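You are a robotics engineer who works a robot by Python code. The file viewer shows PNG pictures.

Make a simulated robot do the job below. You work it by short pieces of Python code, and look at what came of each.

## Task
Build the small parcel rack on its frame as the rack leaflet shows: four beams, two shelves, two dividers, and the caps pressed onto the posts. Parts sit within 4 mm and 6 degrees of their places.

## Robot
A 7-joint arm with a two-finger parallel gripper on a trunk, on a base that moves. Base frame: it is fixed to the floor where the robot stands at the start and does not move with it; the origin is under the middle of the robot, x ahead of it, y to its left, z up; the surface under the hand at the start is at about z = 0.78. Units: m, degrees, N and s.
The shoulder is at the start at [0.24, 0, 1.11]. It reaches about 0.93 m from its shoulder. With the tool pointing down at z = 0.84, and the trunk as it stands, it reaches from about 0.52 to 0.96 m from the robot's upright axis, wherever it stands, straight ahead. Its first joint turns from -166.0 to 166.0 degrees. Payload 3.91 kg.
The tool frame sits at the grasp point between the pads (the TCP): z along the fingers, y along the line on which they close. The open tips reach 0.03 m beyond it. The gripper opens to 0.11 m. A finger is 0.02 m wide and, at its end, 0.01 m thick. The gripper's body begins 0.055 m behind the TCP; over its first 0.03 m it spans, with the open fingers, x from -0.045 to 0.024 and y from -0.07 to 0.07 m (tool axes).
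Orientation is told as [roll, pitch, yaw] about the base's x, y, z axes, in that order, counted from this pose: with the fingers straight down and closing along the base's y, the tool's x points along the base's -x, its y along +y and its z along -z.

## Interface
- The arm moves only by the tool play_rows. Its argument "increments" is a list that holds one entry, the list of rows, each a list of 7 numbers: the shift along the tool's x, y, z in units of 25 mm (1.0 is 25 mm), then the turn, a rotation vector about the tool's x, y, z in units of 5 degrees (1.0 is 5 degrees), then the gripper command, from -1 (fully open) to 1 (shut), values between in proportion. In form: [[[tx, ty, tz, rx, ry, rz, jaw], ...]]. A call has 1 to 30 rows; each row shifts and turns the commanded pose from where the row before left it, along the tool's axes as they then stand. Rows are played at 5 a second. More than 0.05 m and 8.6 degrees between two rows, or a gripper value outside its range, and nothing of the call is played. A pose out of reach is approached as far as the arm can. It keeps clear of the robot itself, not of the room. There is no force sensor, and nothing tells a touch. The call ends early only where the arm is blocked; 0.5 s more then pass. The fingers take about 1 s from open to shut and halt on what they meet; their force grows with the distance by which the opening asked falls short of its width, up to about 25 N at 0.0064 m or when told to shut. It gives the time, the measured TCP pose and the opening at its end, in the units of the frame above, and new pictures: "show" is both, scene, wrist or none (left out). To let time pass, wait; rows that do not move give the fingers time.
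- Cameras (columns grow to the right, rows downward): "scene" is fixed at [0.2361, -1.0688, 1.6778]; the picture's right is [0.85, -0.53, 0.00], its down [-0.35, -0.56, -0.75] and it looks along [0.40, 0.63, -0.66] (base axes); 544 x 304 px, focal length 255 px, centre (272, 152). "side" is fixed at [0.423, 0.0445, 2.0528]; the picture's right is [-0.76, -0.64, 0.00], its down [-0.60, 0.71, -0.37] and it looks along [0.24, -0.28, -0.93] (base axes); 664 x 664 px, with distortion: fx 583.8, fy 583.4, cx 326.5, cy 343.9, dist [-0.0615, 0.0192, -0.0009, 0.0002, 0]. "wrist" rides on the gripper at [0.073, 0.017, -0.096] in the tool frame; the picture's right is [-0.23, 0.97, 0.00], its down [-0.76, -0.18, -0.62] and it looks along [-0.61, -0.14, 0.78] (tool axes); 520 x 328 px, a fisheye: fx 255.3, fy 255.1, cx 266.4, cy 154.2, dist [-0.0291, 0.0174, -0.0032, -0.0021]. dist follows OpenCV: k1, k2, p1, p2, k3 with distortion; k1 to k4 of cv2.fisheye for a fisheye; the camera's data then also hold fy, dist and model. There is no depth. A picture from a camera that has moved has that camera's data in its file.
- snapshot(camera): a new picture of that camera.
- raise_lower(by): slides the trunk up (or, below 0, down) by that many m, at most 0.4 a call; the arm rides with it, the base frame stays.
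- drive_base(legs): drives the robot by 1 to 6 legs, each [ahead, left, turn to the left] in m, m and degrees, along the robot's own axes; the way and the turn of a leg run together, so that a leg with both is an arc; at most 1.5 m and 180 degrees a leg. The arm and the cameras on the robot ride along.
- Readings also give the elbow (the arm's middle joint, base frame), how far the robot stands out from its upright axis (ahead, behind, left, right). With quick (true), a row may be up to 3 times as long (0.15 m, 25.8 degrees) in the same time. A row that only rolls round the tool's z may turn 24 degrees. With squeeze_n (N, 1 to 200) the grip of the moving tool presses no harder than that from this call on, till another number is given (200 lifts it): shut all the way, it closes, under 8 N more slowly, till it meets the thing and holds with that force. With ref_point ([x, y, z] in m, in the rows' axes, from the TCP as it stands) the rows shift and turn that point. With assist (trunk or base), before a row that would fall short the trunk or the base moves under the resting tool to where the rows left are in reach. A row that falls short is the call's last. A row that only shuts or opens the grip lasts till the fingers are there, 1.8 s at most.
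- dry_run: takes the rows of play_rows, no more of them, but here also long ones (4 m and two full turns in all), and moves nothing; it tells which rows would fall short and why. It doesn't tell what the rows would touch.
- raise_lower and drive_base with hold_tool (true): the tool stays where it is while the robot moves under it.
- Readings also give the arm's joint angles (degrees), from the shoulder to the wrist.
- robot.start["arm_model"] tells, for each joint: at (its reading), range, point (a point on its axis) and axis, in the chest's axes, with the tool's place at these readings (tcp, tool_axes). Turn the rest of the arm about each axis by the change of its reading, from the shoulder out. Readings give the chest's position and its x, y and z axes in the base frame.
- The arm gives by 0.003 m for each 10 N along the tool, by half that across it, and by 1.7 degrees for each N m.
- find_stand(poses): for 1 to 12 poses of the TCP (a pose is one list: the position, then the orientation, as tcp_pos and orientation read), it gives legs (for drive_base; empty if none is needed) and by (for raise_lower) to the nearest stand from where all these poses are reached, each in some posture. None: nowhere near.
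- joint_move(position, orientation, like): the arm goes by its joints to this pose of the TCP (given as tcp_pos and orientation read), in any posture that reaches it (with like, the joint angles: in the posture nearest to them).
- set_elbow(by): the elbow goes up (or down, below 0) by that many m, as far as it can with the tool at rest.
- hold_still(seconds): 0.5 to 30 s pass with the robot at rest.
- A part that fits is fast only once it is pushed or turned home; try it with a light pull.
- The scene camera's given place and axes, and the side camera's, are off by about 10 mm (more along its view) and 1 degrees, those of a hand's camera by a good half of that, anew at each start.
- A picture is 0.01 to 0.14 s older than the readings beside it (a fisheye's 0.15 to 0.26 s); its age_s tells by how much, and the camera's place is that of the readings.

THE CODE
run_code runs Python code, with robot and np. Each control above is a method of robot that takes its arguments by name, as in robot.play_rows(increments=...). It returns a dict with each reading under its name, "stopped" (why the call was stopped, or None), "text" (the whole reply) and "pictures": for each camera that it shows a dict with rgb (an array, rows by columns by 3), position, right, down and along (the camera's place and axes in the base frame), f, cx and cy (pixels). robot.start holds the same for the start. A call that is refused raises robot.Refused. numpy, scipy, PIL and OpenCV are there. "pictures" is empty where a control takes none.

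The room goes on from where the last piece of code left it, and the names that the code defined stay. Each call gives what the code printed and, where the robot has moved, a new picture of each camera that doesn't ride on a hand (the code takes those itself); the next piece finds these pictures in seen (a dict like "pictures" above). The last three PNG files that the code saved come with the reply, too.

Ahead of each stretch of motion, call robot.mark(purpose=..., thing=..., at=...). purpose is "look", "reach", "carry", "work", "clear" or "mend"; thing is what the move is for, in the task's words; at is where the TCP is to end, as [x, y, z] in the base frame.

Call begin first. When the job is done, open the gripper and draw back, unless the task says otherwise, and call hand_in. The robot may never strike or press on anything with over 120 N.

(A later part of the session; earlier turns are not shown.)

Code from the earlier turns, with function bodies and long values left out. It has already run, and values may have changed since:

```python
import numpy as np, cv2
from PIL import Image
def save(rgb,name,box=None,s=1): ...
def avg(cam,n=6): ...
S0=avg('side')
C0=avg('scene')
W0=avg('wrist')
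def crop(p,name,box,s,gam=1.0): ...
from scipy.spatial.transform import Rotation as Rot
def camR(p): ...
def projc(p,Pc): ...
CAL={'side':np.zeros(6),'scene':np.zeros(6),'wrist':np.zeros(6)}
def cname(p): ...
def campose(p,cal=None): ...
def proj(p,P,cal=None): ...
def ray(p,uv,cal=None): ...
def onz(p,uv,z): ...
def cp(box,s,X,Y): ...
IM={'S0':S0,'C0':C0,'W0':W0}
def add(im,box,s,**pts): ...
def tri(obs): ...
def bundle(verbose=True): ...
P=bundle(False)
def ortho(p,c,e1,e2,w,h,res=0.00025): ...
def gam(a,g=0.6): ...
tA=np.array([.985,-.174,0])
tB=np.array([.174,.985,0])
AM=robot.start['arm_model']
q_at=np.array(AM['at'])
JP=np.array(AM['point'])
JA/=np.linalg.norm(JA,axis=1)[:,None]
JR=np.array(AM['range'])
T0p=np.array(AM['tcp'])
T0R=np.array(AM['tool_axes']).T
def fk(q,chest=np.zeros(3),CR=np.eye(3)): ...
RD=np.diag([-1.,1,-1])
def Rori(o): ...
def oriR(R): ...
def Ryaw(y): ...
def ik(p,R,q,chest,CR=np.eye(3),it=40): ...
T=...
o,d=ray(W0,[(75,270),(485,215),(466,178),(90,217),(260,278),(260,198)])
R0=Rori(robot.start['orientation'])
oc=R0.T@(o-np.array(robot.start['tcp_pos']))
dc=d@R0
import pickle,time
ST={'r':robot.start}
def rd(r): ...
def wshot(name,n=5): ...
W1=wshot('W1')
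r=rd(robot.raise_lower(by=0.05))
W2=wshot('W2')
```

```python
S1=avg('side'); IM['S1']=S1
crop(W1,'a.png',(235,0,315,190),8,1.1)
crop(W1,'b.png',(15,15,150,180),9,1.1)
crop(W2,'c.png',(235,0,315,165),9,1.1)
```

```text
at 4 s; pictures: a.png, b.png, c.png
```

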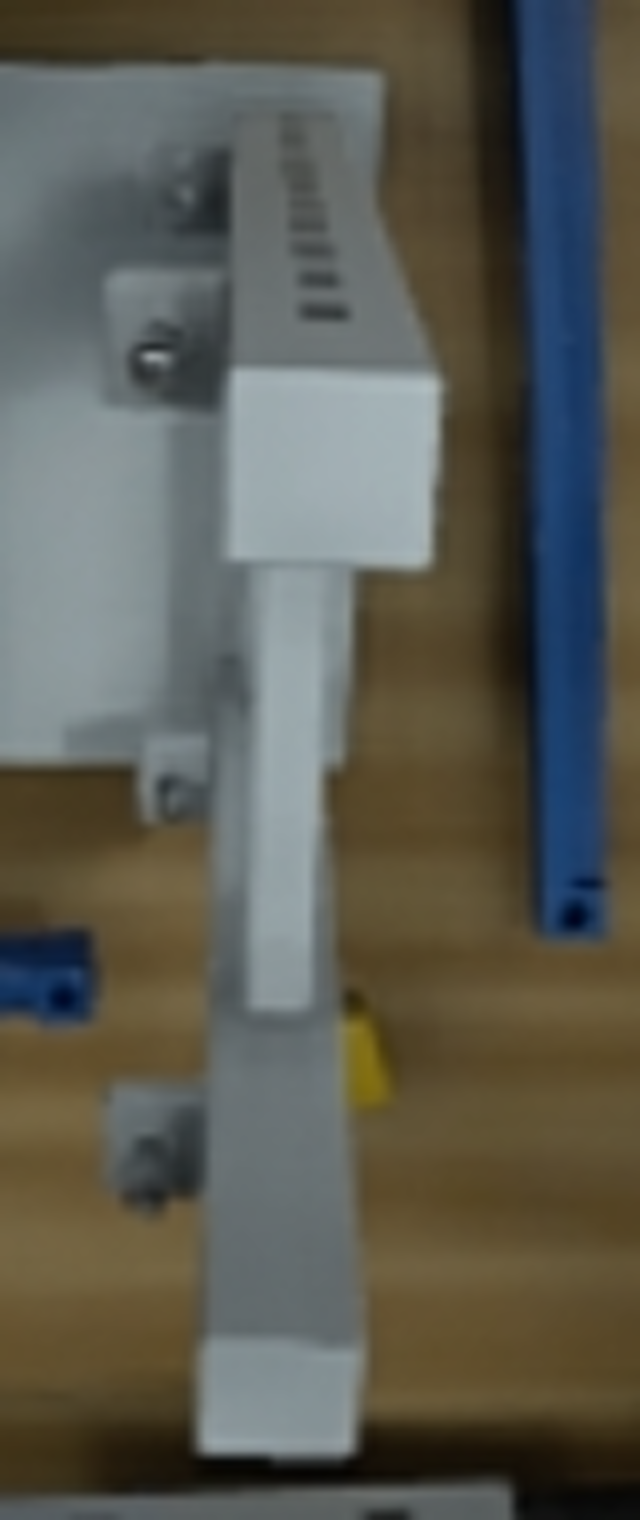

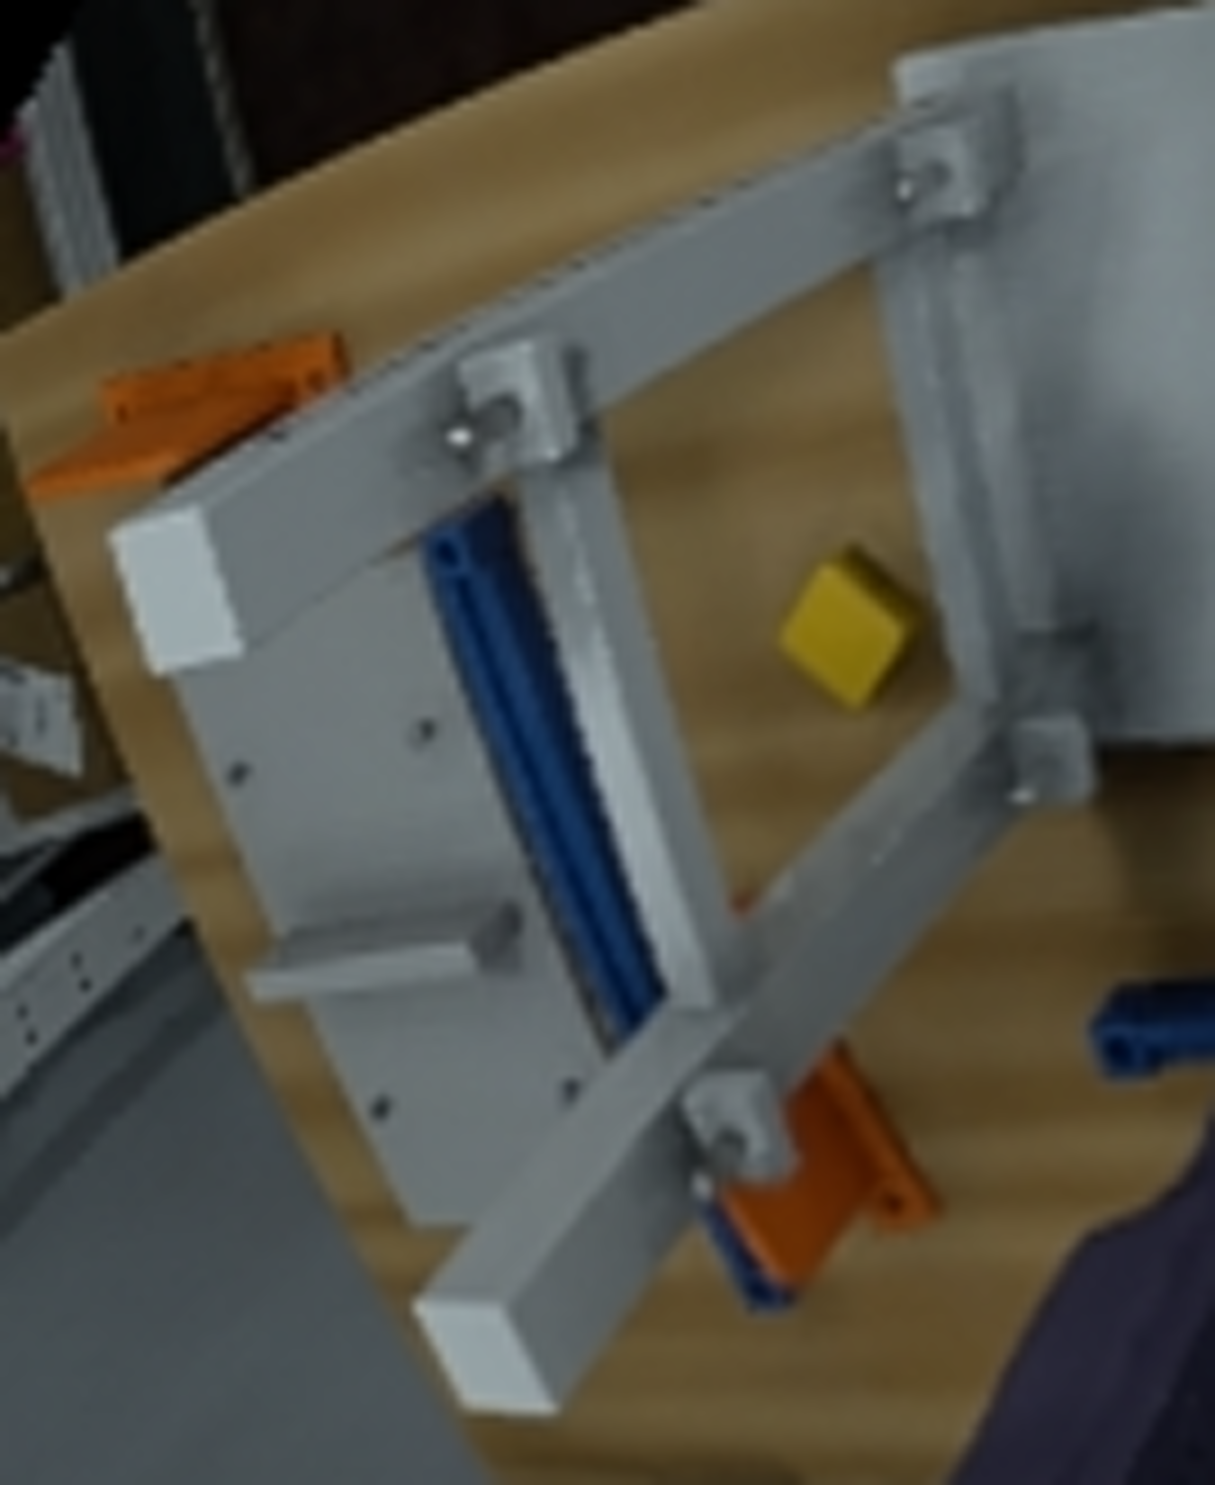

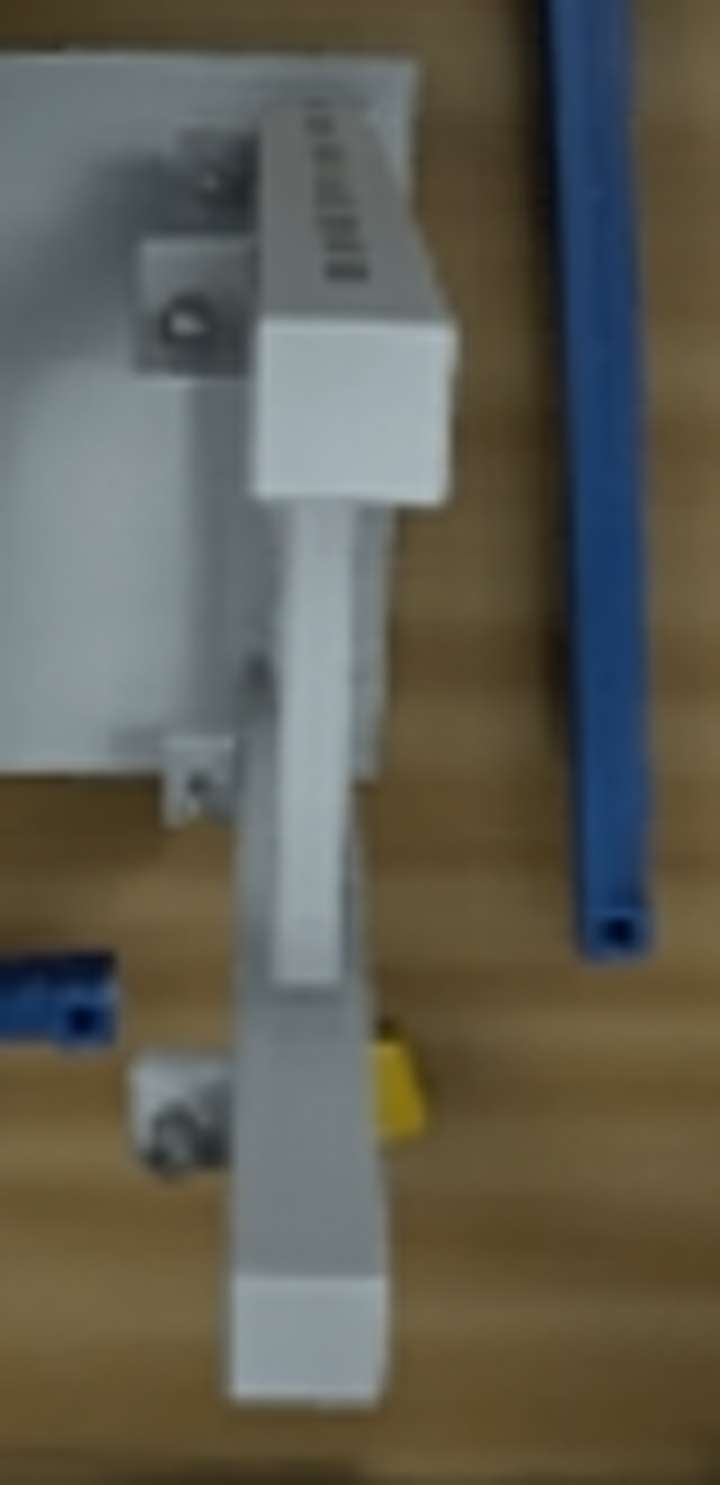

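```python
src=r'''
import scipy.ndimage as ndi
PV={};PP={};PS={}
def par(n,v,s): PV[n]=float(v);PP[n]=float(v);PS[n]=float(s)
class Rec:
    def __init__(s,d): s.d=d; s.used=set()
    def __getitem__(s,k): s.used.add(k); return s.d[k]
def bx(x0,x1,y0,y1,z0,z1): return [[min(x0,x1),min(y0,y1),z0],[max(x0,x1),max(y0,y1),z1]]
def g_frame(v):
    B=[bx(-v['f_ha'],v['f_ha'],-v['f_hb'],v['f_hb'],0,v['f_t'])];C=[]
    pa,pb,pw=v['f_pa'],v['f_pb'],v['f_pw']
    for sa in(-1,1):
        for sb in(-1,1):
            B.append(bx(sa*pa-pw,sa*pa+pw,sb*pb-pw,sb*pb+pw,v['f_t'],v['f_H']))
            for z in(v['f_zl'],v['f_zu']):
                B.append(bx(sa*pa-v['f_bw'],sa*pa+v['f_bw'],sb*v['f_bi'],sb*(pb-pw),z-v['f_bt'],z))
    for sb in(-1,1):
        for z in (v['f_cl'],v['f_cu']):
            B.append(bx(-pa+pw,pa-pw,sb*pb-v['f_cw'],sb*pb+v['f_cw'],z-v['f_ch'],z))
    return B,C
def g_beam(v):   # x along, +y = ledge side
    L,w,h,l,hl,yl=v['b_L'],v['b_w'],v['b_h'],v['b_l'],v['b_hl'],v['b_yl']
    B=[bx(-L,L,-w,w,0,hl),bx(-l,l,-w,yl,hl,h),bx(l,L,-w,w,hl,h),bx(-L,-l,-w,w,hl,h)]
    r=v['b_r'];C=[bx(s*v['b_p']-r,s*v['b_p']+r,v['b_py']-r,v['b_py']+r,h,h) for s in(-1,1)]
    return B,C
def g_shelf(v):  # y along the length
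    return [bx(-v['s_w'],v['s_w'],-v['s_L'],v['s_L'],0,v['s_t']),bx(-v['s_rl'],v['s_rl'],-v['s_rw'],v['s_rw'],v['s_t'],v['s_rh'])],[]
def g_div(v):  # x along the length
    r=v['d_r'];t=v['d_t']
    return [bx(-v['d_L'],v['d_L'],-v['d_w'],v['d_w'],0,t),bx(-v['d_pl'],v['d_pl'],-v['d_pw'],v['d_pw'],t,v['d_h'])],[bx(s*v['d_p']-r,s*v['d_p']+r,-r,r,t,t) for s in(-1,1)]
def g_cap(v): return [bx(-v['c_w'],v['c_w'],-v['c_w'],v['c_w'],0,v['c_h'])],[]
GEO=dict(frame=g_frame,beam=g_beam,shelf=g_shelf,div=g_div,cap=g_cap)
INST={}
def inst(n,kind,x,y,yaw,z=None,parent=None,tilt=0,s=.01,sy=.1,sz=.003):
    INST[n]=dict(kind=kind,parent=parent,z=z is not None,tilt=tilt>0)
    par(n+'.x',x,s);par(n+'.y',y,s);par(n+'.yaw',np.radians(yaw),sy)
    if z is not None: par(n+'.z',z,sz)
    if tilt: par(n+'.rx',0,tilt);par(n+'.ry',0,tilt)
def rv(w): return cv2.Rodrigues(np.array(w,float))[0]
def toolpose(im,v):
    p=IM[im]
    if 'Rt' not in p:
        p['Rt']=camR(p)@RCT.T; p['pt']=np.array(p['position'])-p['Rt']@OCT
    k=p.get('same',im)
    return p['pt']+np.array([v[k+'.t%d'%i] for i in range(3)]), rv([v[k+'.r%d'%i] for i in range(3)])@p['Rt']
def ipose(n,v,im=None):
    I=INST[n]; R=rv([0,0,v[n+'.yaw']])
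    if I['tilt']: R=R@rv([v[n+'.rx'],v[n+'.ry'],0])
    t=np.array([v[n+'.x'],v[n+'.y'],v[n+'.z'] if I['z'] else v['zt']])
    if I['parent']=='tool':
        pt,Rt=toolpose(IM[im].get('toolview',im),v); Rt=Rt@RD; return pt+Rt@t,Rt@R
    if I['parent']:
        t0,R0=ipose(I['parent'],v,im); return t0+R0@t,R0@R
    return t,R
def vpose(im,v):
    p=IM[im]; c=cname(p); cal=np.array([v[c+'.c%d'%i] for i in range(6)])
    if c=='wrist':
        pt,Rt=toolpose(im,v); return pt+Rt@(OCT+RCT@cal[:3]), Rt@RCT@rv(cal[3:])
    if 'R0' not in p: p['R0']=camR(p)
    return np.array(p['position'])+p['R0']@cal[:3], p['R0']@rv(cal[3:])
def vproj(im,X,v=None):
    o,R=vpose(im,v or PV); return projc(IM[im],(np.atleast_2d(X)-o)@R)
def vray(im,uv):
    p=IM[im]; z={k:np.zeros(6) for k in CAL}; o,d=ray(p,uv,z); o2,R2=vpose(im,PV); return o2,(d@p['R0'])@R2.T
def vonz(im,uv,z):
    o,d=vray(im,uv); return (o+d*((z-o[2])/d[:,2])[:,None]).squeeze()
def vtri(obs):
    A=np.zeros((3,3));b=np.zeros(3)
    for im,uv in obs:
        o,d=vray(im,uv); d=d[0]; M=np.eye(3)-np.outer(d,d); A+=M;b+=M@o
    return np.linalg.solve(A,b)
VIEW={}
def view(im,insts,arm=None):
    p=IM[im]; VIEW[im]=dict(insts=list(insts),arm=arm)
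    if cname(p)=='wrist' and im+'.t0' not in PV:
        for i in range(3): par(im+'.t%d'%i,0,.0006); par(im+'.r%d'%i,0,.0012)
def hit(o,X,t,R,B,eps=4e-4):
    ol=(o-t)@R; D=(X-t)@R-ol; L=np.linalg.norm(D,axis=1); D=np.where(np.abs(D)<1e-12,1e-12,D); out=np.zeros(len(X),bool)
    for lo,hi in B:
        a=(lo+1e-5-ol)/D;b=(hi-1e-5-ol)/D; t0=np.minimum(a,b).max(1);t1=np.maximum(a,b).min(1)
        out|=(t0<t1)&(t1>0)&(t0<1-eps/L)
    return out
def segd(o,X,a,b):
    S=a+np.linspace(0,1,12)[:,None]*(b-a); D=X-o; L=np.linalg.norm(D,axis=1); D=D/L[:,None]
    s=np.clip((S-o)@D.T,0,L); return np.linalg.norm((S-o)[:,None]-s[...,None]*D[None],axis=2).min(0)
def gripboxes(w,m=.002):
    B=[bx(-.046,.025+m,-.062,.062,-.085,-.052+m)]
    for s in(-1,1):
        B+=[bx(-.010-m,.010+m,s*(w/2-m),s*(w/2+.010+m),-.06,.03+m),bx(-.012-m,.012+m,s*(w/2-m),s*(w/2+.016+m),-.06,.0+m),bx(-.02,.025,s*(w/2-.01),s*(w/2+.018),-.085,-.05)]
    return np.array(B)
EW=[]
for ax in range(3):
    for i in(0,1):
        for j in(0,1): EW.append((ax,i,j))
def samples(im,step=2.5):
    p=IM[im]; o,Rc=vpose(im,PV); G={n:(ipose(n,PV,im),[np.array(g) for g in GEO[INST[n]['kind']](PV)]) for n in VIEW[im]['insts']}; out=[]
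    Hh,Ww=p['rgb'].shape[:2]
    for n,((t,R),(B,C)) in G.items():
        idx=[];W=[];T=[]
        for bi,(lo,hi) in enumerate(B):
            for ax,i,j in EW:
                a1,a2=(ax+1)%3,(ax+2)%3; w=np.zeros(3);w[a1]=i;w[a2]=j;w[ax]=.5
                dist=np.linalg.norm(t+R@(lo+w*(hi-lo))-o); tl=np.zeros(3);tl[ax]=1
                vd=(t+R@(lo+w*(hi-lo))-o)/dist; lp=(hi-lo)[ax]*np.linalg.norm(np.cross(R@tl,vd))/dist*p['f']
                if lp<3: continue
                k=int(min(max(1,(lp-2)/step),60)); ws=np.tile(w,(k,1)); mm=1.2/lp; ws[:,ax]=mm+(1-2*mm)*(np.arange(k)+.5)/k
                Xl=lo+ws*(hi-lo); cnt=[]
                for s1,s2 in((1,1),(1,-1),(-1,-1),(-1,1)):
                    Y=Xl.copy();Y[:,a1]+=s1*1e-4;Y[:,a2]+=s2*1e-4
                    cnt.append(((Y[:,None]>B[None,:,0])&(Y[:,None]<B[None,:,1])).all(2).any(1))
                cnt=np.sum(cnt,0); ok=(cnt==1)|(cnt==3)
                idx+=[bi]*ok.sum();W+=list(ws[ok]);T+=[tl]*ok.sum()
        for ci in range(len(C)):
            for th in np.arange(12)*np.pi/6:
                idx.append(len(B)+ci);W.append(np.array([.5+.5*np.cos(th),.5+.5*np.sin(th),1]));T.append(np.array([-np.sin(th),np.cos(th),0]))
        if not idx: continue
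        idx=np.array(idx);W=np.array(W);T=np.array(T);A=np.concatenate([B,C]) if len(C) else B
        X=t+(A[idx,0]+W*(A[idx,1]-A[idx,0]))@R.T; Pc=(X-o)@Rc; uv=projc(p,Pc)
        ok=(uv[:,0]>3)&(uv[:,0]<Ww-4)&(uv[:,1]>3)&(uv[:,1]<Hh-4)&(Pc[:,2]>0.01)
        if cname(p)=='wrist': ok&=np.hypot(uv[:,0]-p['cx'],uv[:,1]-p['cy'])<262
        if not ok.any(): continue
        idx,W,T,X,uv=idx[ok],W[ok],T[ok],X[ok],uv[ok]; ok=np.ones(len(X),bool)
        for m,((t2,R2),(B2,C2)) in G.items(): ok&=~hit(o,X,t2,R2,B2)
        if cname(p)=='wrist':
            pt,Rt=toolpose(im,PV); ok&=~hit(o,X,pt,Rt,gripboxes(p['gw']))
        elif VIEW[im]['arm'] is not None:
            for a,b,r in VIEW[im]['arm']: ok&=segd(o,X,a,b)>r
        if not ok.any(): continue
        idx,W,T,X,uv=idx[ok],W[ok],T[ok],X[ok],uv[ok]
        tg=projc(p,(X+1e-4*T@R.T-o)@Rc)-uv; tg/=np.linalg.norm(tg,axis=1)[:,None]
        out.append(dict(im=im,n=n,idx=idx,W=W,uv=uv,nrm=np.c_[-tg[:,1],tg[:,0]],circ=idx>=len(B)))
    return out
def measure(im,rng=2.0,gmin=5,sep=2.2):
    p=IM[im]; S=samples(im)
    if not S: return []
    U=np.concatenate([s['uv'] for s in S]);N=np.concatenate([s['nrm'] for s in S]); img=p['rgb'].astype(np.float32); out=[]
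    for s in S:
        uv,nr=s['uv'],s['nrm']; tg=np.c_[nr[:,1],-nr[:,0]]
        d=U[None]-uv[:,None]; dn=(d*nr[:,None]).sum(2); dt=(d*tg[:,None]).sum(2)
        amb=((np.abs(dn)>0.45)&(np.abs(dn)<sep)&(np.abs(dt)<1.6)&(np.abs(nr@N.T)>.8)).any(1)&~s['circ']
        off=np.arange(-rng-1.5,rng+1.51,.25); pr=0
        for tt in(-.7,0,.7):
            Q=(uv[:,None]+off[None,:,None]*nr[:,None]+tt*tg[:,None]*np.where(s['circ'],.3,1)[:,None,None]).astype(np.float32)
            pr=pr+cv2.remap(img,Q[...,0],Q[...,1],cv2.INTER_CUBIC)/3
        g=ndi.gaussian_filter1d(pr,2.0,axis=1,order=1,mode='nearest')*4; g=np.linalg.norm(g,axis=2)/np.sqrt(3)
        pk=(g[:,1:-1]>g[:,:-2])&(g[:,1:-1]>=g[:,2:])&(np.abs(off[1:-1])<=rng)
        sc=np.where(pk,g[:,1:-1]*np.exp(-.5*(off[1:-1]/(rng*.6))**2),0); j=sc.argmax(1)+1; a=np.arange(len(j))
        g0,g1,g2=g[a,j-1],g[a,j],g[a,j+1]; dd=off[j]+.25*.5*(g0-g2)/np.minimum(g0-2*g1+g2,-1e-6)
        ok=(sc.max(1)>0)&(g1>gmin)&~amb
        if ok.sum():
            out.append(dict(im=im,n=s['n'],idx=s['idx'][ok],W=s['W'][ok],nrm=nr[ok],tgt=(uv+dd[:,None]*nr)[ok],w=np.minimum(g1[ok]/20,1)**.7))
    return out
def gres(m,v):
    if 'fn' in m: return m['fn'](v)
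    B,C=GEO[INST[m['n']]['kind']](v); A=np.array(B+C); t,R=ipose(m['n'],v,m['im'])
    X=t+(A[m['idx'],0]+m['W']*(A[m['idx'],1]-A[m['idx'],0]))@R.T
    return ((vproj(m['im'],X,v)-m['tgt'])*m['nrm']).sum(1)
MEAS={};EXTRA=[];COV={}
def solve(ims=None,free=None,it=4,sig=0.6,c=0.45):
    M=[m for im in (ims or MEAS) for m in MEAS.get(im,[])]+EXTRA; deps=[]
    for m in M:
        r=Rec(PV); gres(m,r); deps.append([k for k in r.used if PS[k]>0 and (free is None or free(k))])
    names=sorted({k for d in deps for k in d}); ix={k:i for i,k in enumerate(names)}; s=np.array([PS[k] for k in names])
    Js=None
    for _ in range(it):
        Hs=np.diag(np.ones(len(names))); g=np.array([(PV[k]-PP[k])/PS[k] for k in names]); allr=[]
        new=Js is None
        if new: Js=[]
        for mi,(m,d) in enumerate(zip(M,deps)):
            r=gres(m,PV)
            if new:
                J=np.zeros((len(r),len(d)))
                for j,k in enumerate(d):
                    v0=PV[k];PV[k]=v0+1e-6;J[:,j]=(gres(m,PV)-r)/1e-6*PS[k];PV[k]=v0
                Js.append(J)
            J=Js[mi]
            if not d: continue
            w=(m['w']/sig)**2/(1+(r/m.get('c',c))**2); ii=[ix[k] for k in d]
            Hs[np.ix_(ii,ii)]+=J.T@(J*w[:,None]); g[ii]+=J.T@(w*r); allr.append(r)
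        dx=-np.linalg.solve(Hs,g)
        for k,x in zip(names,dx*s): PV[k]+=x
    COV.update(zip(names,np.sqrt(np.diag(np.linalg.inv(Hs)))*s)); allr=np.concatenate(allr)
    return len(allr),np.median(np.abs(allr))
def fit(ims,rngs=(2.5,2,1.5),free=None,allv=True):
    for r in rngs:
        for im in ims: MEAS[im]=measure(im,r)
        o=solve(None if allv else ims,free,c=max(.4,r*.3))
    print('fit',o)
def overlay(im,name,box=None,s=3,g=0.8,pts=None):
    p=IM[im]; box=box or (0,0,p['rgb'].shape[1],230 if cname(p)=='wrist' else p['rgb'].shape[0]); a=crop(p,name,box,s,g).copy()
    f=lambda q:(int(round(((q[0]-box[0]+.5)*s-.5)*16)),int(round(((q[1]-box[1]+.5)*s-.5)*16)))
    for m in samples(im):
        for q in m['uv']: cv2.circle(a,f(q),16,(255,0,0),-1,cv2.LINE_AA,4)
    if pts is not None:
        for q in vproj(im,np.array(pts)): cv2.circle(a,f(q),32,(0,255,0),-1,cv2.LINE_AA,4)
    Image.fromarray(a).save(name); return a
def show(*pre):
    for p in pre: print(' '.join('%s=%.2f(%.2f)'%(k,*(np.array([PV[k],COV.get(k,0)])*(57.296 if k.split('.')[-1] in('yaw','rx','ry','r0','r1','r2','c3','c4','c5') else 1000))) for k in PV if k.startswith(p)))
'''
open('lib.py','w').write(src); exec(src)
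for w in (W0,W1,W2):
    Rt=Rori(w['ori']); print(Rt.T@(w['position']-w['tcp']), (Rt.T@camR(w)).ravel())
```

```text
[ 0.073   0.0179 -0.0968] [-0.2283 -0.7607 -0.6076  0.9736 -0.1787 -0.1421 -0.0005 -0.624   0.7814]
[ 0.0728  0.016  -0.0976] [-0.2267 -0.761  -0.6079  0.974  -0.1774 -0.1412 -0.0004 -0.624   0.7814]
[ 0.0728  0.0166 -0.0963] [-0.2273 -0.7619 -0.6065  0.9738 -0.1775 -0.142   0.0006 -0.6229  0.7823]
at 4 s; pictures: none, as the robot has not moved
```

```python
OCT=np.array([.0729,.0168,-.0964])
u,s_,vt=np.linalg.svd(np.mean([Rori(w['ori']).T@camR(w) for w in (W0,W1,W2)],0)); RCT=u@vt
for w in (W0,W1,W2): print(w['position'],w['tcp'])
for c,sg in dict(side=[.007,.007,.012]+[.012]*3,scene=[.007,.007,.012]+[.012]*3,wrist=[.004]*3+[.007]*3).items():
    for i in range(6): par(c+'.c%d'%i,0,sg[i]); PV[c+'.c%d'%i]=CAL[c][i]
par('zt',.779,.01)
for k,v in dict(f_ha=.09,f_hb=.17,f_t=.006,f_pa=.07,f_pb=.15,f_pw=.011,f_H=.275,f_zl=.069,f_zu=.209,f_bw=.010,f_bi=.120,f_bt=.006,f_cl=.066,f_cu=.196,f_cw=.006,f_ch=.012,
  b_L=.137,b_w=.009,b_h=.02,b_l=.12,b_hl=.015,b_yl=-.001,b_r=.004,b_p=.129,b_py=0,
  s_w=.07,s_L=.1185,s_t=.003,s_rl=.06,s_rw=.005,s_rh=.028,d_L=.06,d_w=.013,d_t=.004,d_pl=.04,d_pw=.003,d_h=.06,d_p=.05,d_r=.003,c_w=.014,c_h=.014).items(): par(k,v,.004)
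def mid(*k): return np.mean([P[i] for i in k],0)
def ang(a,b): d=P[b]-P[a]; return np.degrees(np.arctan2(d[1],d[0]))
inst('F','frame',.6529,-.3199,-15.1)
inst('L1','beam',.767,.2117,169.45);inst('L2','beam',.7104,-.1061,-8.68);inst('R','beam',.7023,-.6813,-10.0);inst('B','beam',.811,-.394,-100.5)
inst('SL','shelf',.785,.0215,78.5);inst('SR','shelf',*mid('sR_mm','sR_pp','sR_mp','sR_pm')[:2],78.2)
d1p=onz(S0,cp((365,185),8,99,464),.783);d1m=onz(S0,cp((365,185),8,349,644),.783);d=d1p-d1m
inst('D1','div',*((d1p+d1m)/2)[:2],np.degrees(np.arctan2(d[1],d[0])));inst('D2','div',*mid('d2_m','d2_p')[:2],ang('d2_m','d2_p'))
for n,cs in dict(c1=[(162,611),(242,623),(217,711),(135,692)],c2=[(437,190),(502,220),(466,291),(400,256)],c3=[(803,53),(855,95),(809,150),(754,106)]).items():
    X=onz(S0,[cp((95,335),5.5,*c) for c in cs],.793); d=X[1]-X[0]+X[2]-X[3]; inst(n,'cap',*X.mean(0)[:2],np.degrees(np.arctan2(d[1],d[0])),sy=.2)
X=onz(W1,[cp((15,15),9,*c) for c in [(838,560),(908,630),(853,710),(778,635)]],.793); d=X[1]-X[0]+X[2]-X[3]; inst('c4','cap',*X.mean(0)[:2],np.degrees(np.arctan2(d[1],d[0])),sy=.2)
NOW=['F','L1','L2','R','B','SL','SR','D1','D2','c1','c2','c3','c4']
def armcaps(r):
    _,_,pts,_=fk(r['joint angles'],np.array(r['chest position']),np.array(r['chest axes']).T); tp=np.array(r['tcp_pos']); Rt=Rori(r['orientation']); f=lambda x:tp+Rt@np.array(x)
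    return [(pts[1],pts[3],.08),(pts[3],pts[5],.055),(pts[5],f([0,0,-.07]),.06),(f([0,-.05,-.07]),f([0,.05,-.07]),.04),(f([0,0,-.12]),f([.085,.017,-.11]),.03),(f([0,r['grip_width']/2+.005,-.05]),f([0,r['grip_width']/2+.005,.025]),.015),(f([0,-r['grip_width']/2-.005,-.05]),f([0,-r['grip_width']/2-.005,.025]),.015)]
view('S0',NOW,armcaps(robot.start));view('S1',NOW,armcaps(ST['r']));view('C0',NOW);view('W0',NOW);view('W1',NOW);view('W2',NOW)
t0=time.time(); fit(['S0','S1','C0','W0','W1','W2'],(3.5,3,2.5,2,1.5,1.5)); print(time.time()-t0)
show('zt','side','scene','wrist','f_','b_','s_','d_','c_','F.','L','R.','B.','S','D','c1','c2','c3','c4','W0','W1','W2')
overlay('W1','a.png');overlay('S0','b.png',(100,180,540,590),3);overlay('W0','c.png');
```

```text
[0.4801 0.0679 1.2765] [0.5531 0.0501 1.1797]
[ 0.554  -0.146   1.2776] [ 0.6267 -0.1625  1.18  ]
[ 0.5551 -0.1472  1.3257] [ 0.6278 -0.1643  1.2294]
fit (6473, np.float64(0.13684404066978334))
21.17409873008728
zt=781.41(3.54)
side.c0=0.56(2.44) side.c1=-2.15(2.47) side.c2=1.65(3.87) side.c3=-0.21(0.05) side.c4=0.43(0.07) side.c5=0.04(0.14)
scene.c0=0.64(3.37) scene.c1=-3.92(3.36) scene.c2=4.65(3.82) scene.c3=0.10(0.10) scene.c4=-0.45(0.14) scene.c5=0.79(0.13)
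wrist.c0=-3.41(2.19) wrist.c1=1.94(2.61) wrist.c2=2.91(2.93) wrist.c3=0.17(0.05) wrist.c4=0.50(0.10) wrist.c5=-0.13(0.12)
f_ha=91.22(0.27) f_hb=171.03(0.48) f_t=8.84(0.56) f_pa=69.76(0.20) f_pb=149.36(0.41) f_pw=11.68(0.05) f_H=271.78(0.80) f_zl=62.16(0.65) f_zu=209.23(0.71) f_bw=10.46(0.14) f_bi=119.96(0.37) f_bt=1.51(0.70) f_cl=55.24(0.52) f_cu=197.59(0.67) f_cw=5.39(0.09) f_ch=13.80(0.33)
b_L=135.59(0.55) b_w=8.88(0.07) b_h=20.59(0.29) b_l=120.00(4.00) b_hl=13.89(0.27) b_yl=-1.37(0.27) b_r=3.96(0.09) b_p=128.05(0.36) b_py=0.05(0.13)
s_w=69.40(0.21) s_L=117.90(0.33) s_t=3.93(0.37) s_rl=59.22(0.37) s_rw=5.50(0.09) s_rh=29.74(0.44)
d_L=59.86(0.65) d_w=13.92(0.31) d_t=3.88(0.53) d_pl=38.84(0.59) d_pw=2.84(0.25) d_h=63.64(1.41) d_p=49.54(0.25) d_r=3.67(0.15)
c_w=15.60(0.15) c_h=12.63(0.52)
F.x=652.76(2.10) F.y=-319.10(2.11) F.yaw=-15.04(0.15)
L1.x=764.27(2.48) L1.y=210.39(2.50) L1.yaw=169.59(0.16) L2.x=709.14(2.17) L2.y=-106.04(2.17) L2.yaw=-8.67(0.16)
R.x=700.70(2.34) R.y=-676.62(2.40) R.yaw=-9.70(0.17)
B.x=806.25(2.17) B.y=-391.44(2.21) B.yaw=-100.33(0.16)
SL.x=784.52(2.28) SL.y=21.48(2.29) SL.yaw=78.20(0.16) SR.x=671.38(2.45) SR.y=-776.02(2.54) SR.yaw=78.22(0.18)
D1.x=769.01(2.33) D1.y=-638.67(2.40) D1.yaw=-0.25(0.37) D2.x=492.28(2.44) D2.y=-739.52(2.51) D2.yaw=71.35(0.29)
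c1.x=900.81(2.49) c1.y=130.35(2.50) c1.yaw=-152.39(2.07)
c2.x=945.19(2.35) c2.y=-61.96(2.36) c2.yaw=-163.37(1.68)
c3.x=874.26(2.25) c3.y=-200.90(2.25) c3.yaw=-176.60(2.14)
c4.x=648.20(2.22) c4.y=-541.80(2.27) c4.yaw=28.97(1.89)
W0.t0=0.13(0.52) W0.r0=-0.05(0.04) W0.t1=0.30(0.52) W0.r1=0.01(0.05) W0.t2=0.22(0.40) W0.r2=-0.01(0.04)
W1.t0=0.48(0.41) W1.r0=0.01(0.04) W1.t1=-1.05(0.40) W1.r1=0.07(0.04) W1.t2=-1.53(0.37) W1.r2=-0.01(0.04)
W2.t0=-0.56(0.41) W2.r0=0.05(0.04) W2.t1=0.66(0.40) W2.r1=-0.07(0.05) W2.t2=1.28(0.38) W2.r2=0.03(0.04)
at 4 s; pictures: a.png, b.png, c.png
```

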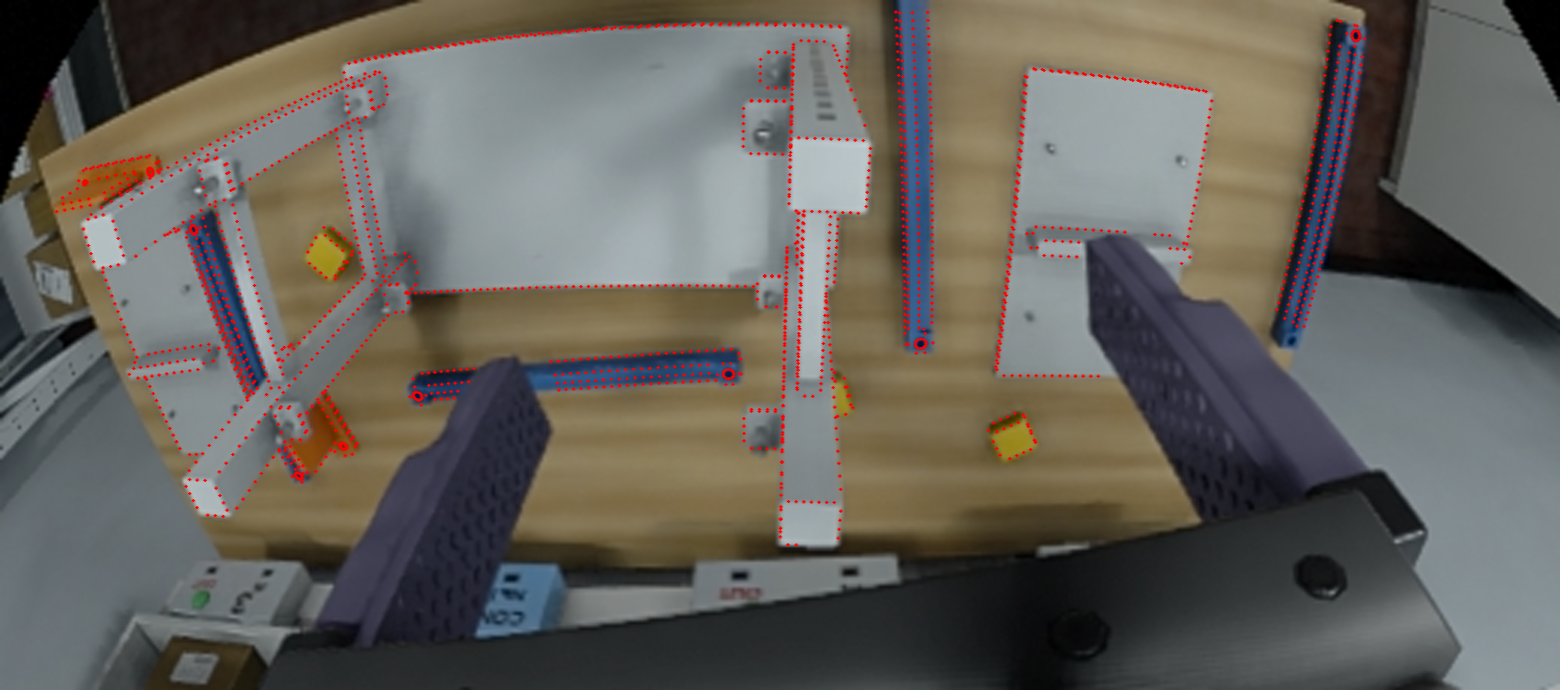

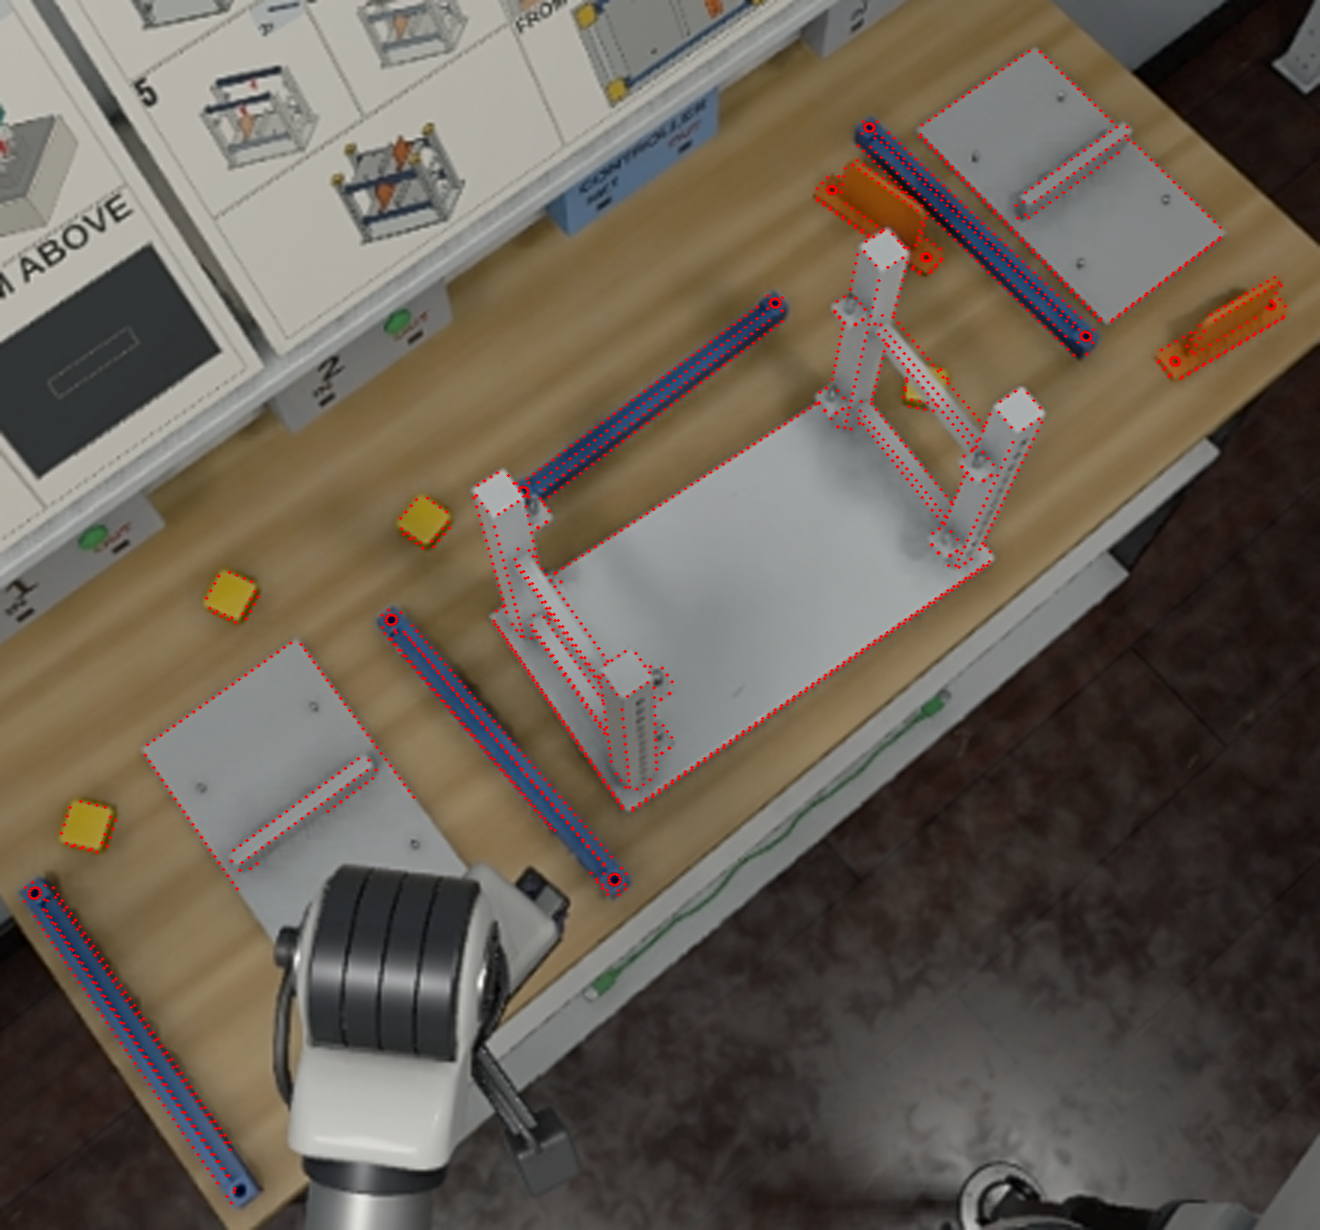

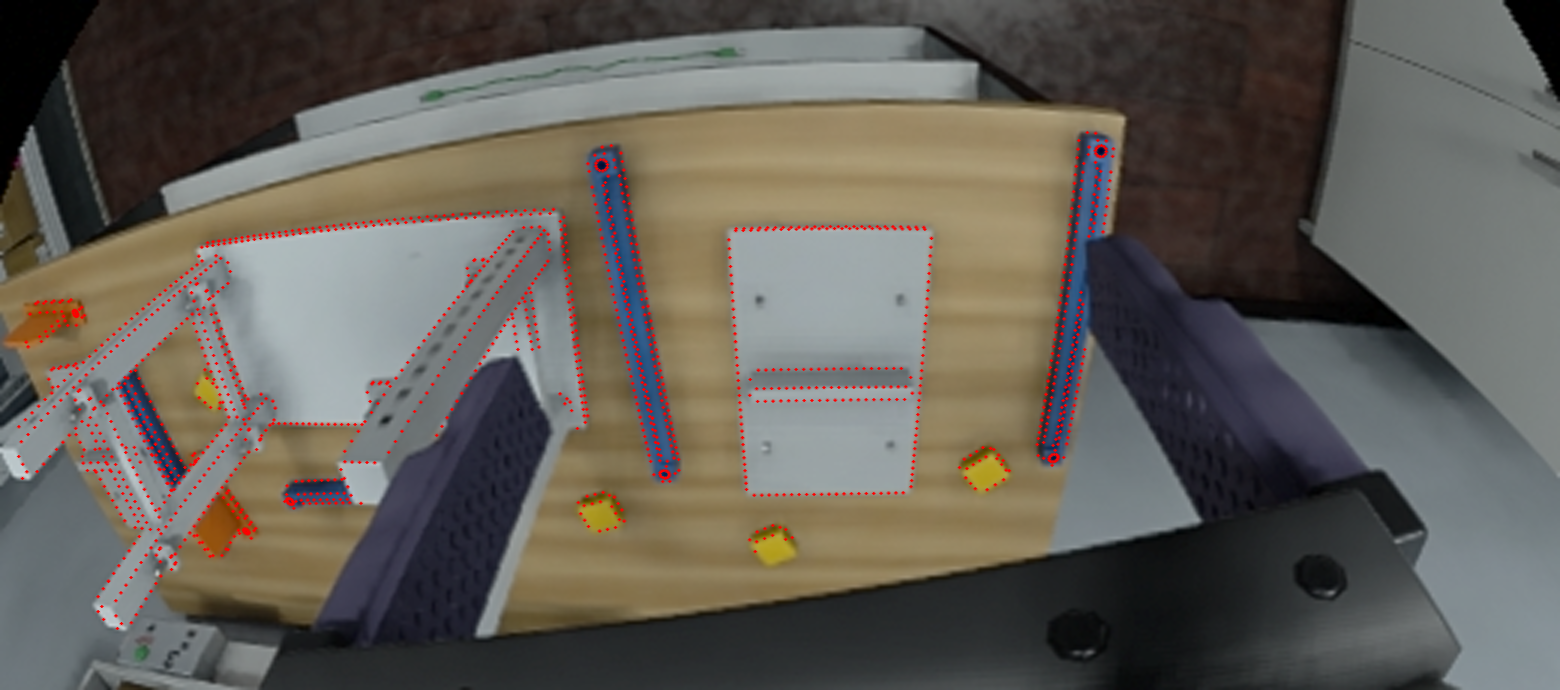

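```python
def toolpts(im,L):
    pt,Rt=toolpose(im,PV); return pt+np.array(L)@Rt.T
L=[[sx*.01,sy*.055,z] for sx in(-1,1) for sy in(-1,1) for z in (.03,0,-.03)]
a=overlay('W2','a.png',(100,100,220,225),9,0.5,toolpts('W2',L))
a=overlay('W2','b.png',(345,60,485,200),8,0.5,toolpts('W2',L))
def fpts(L):
    t,R=ipose('F',PV); return t+np.array(L)@R.T
pegs=[[sa*PV['f_pa'],sb*PV['b_p'],z+h] for sa in(-1,1) for sb in(-1,1) for z in(PV['f_zl'],PV['f_zu']) for h in (0,.015)]
a=overlay('W1','a1.png',(235,0,315,160),7,1.1,fpts(pegs));b=overlay('W1','a1.png',(15,10,150,170),7,1.1,fpts(pegs))
Image.fromarray(np.hstack([b,a])).save('c.png')
import os; os.remove('a1.png')
```

```text
at 4 s; pictures: a.png, b.png, c.png
```

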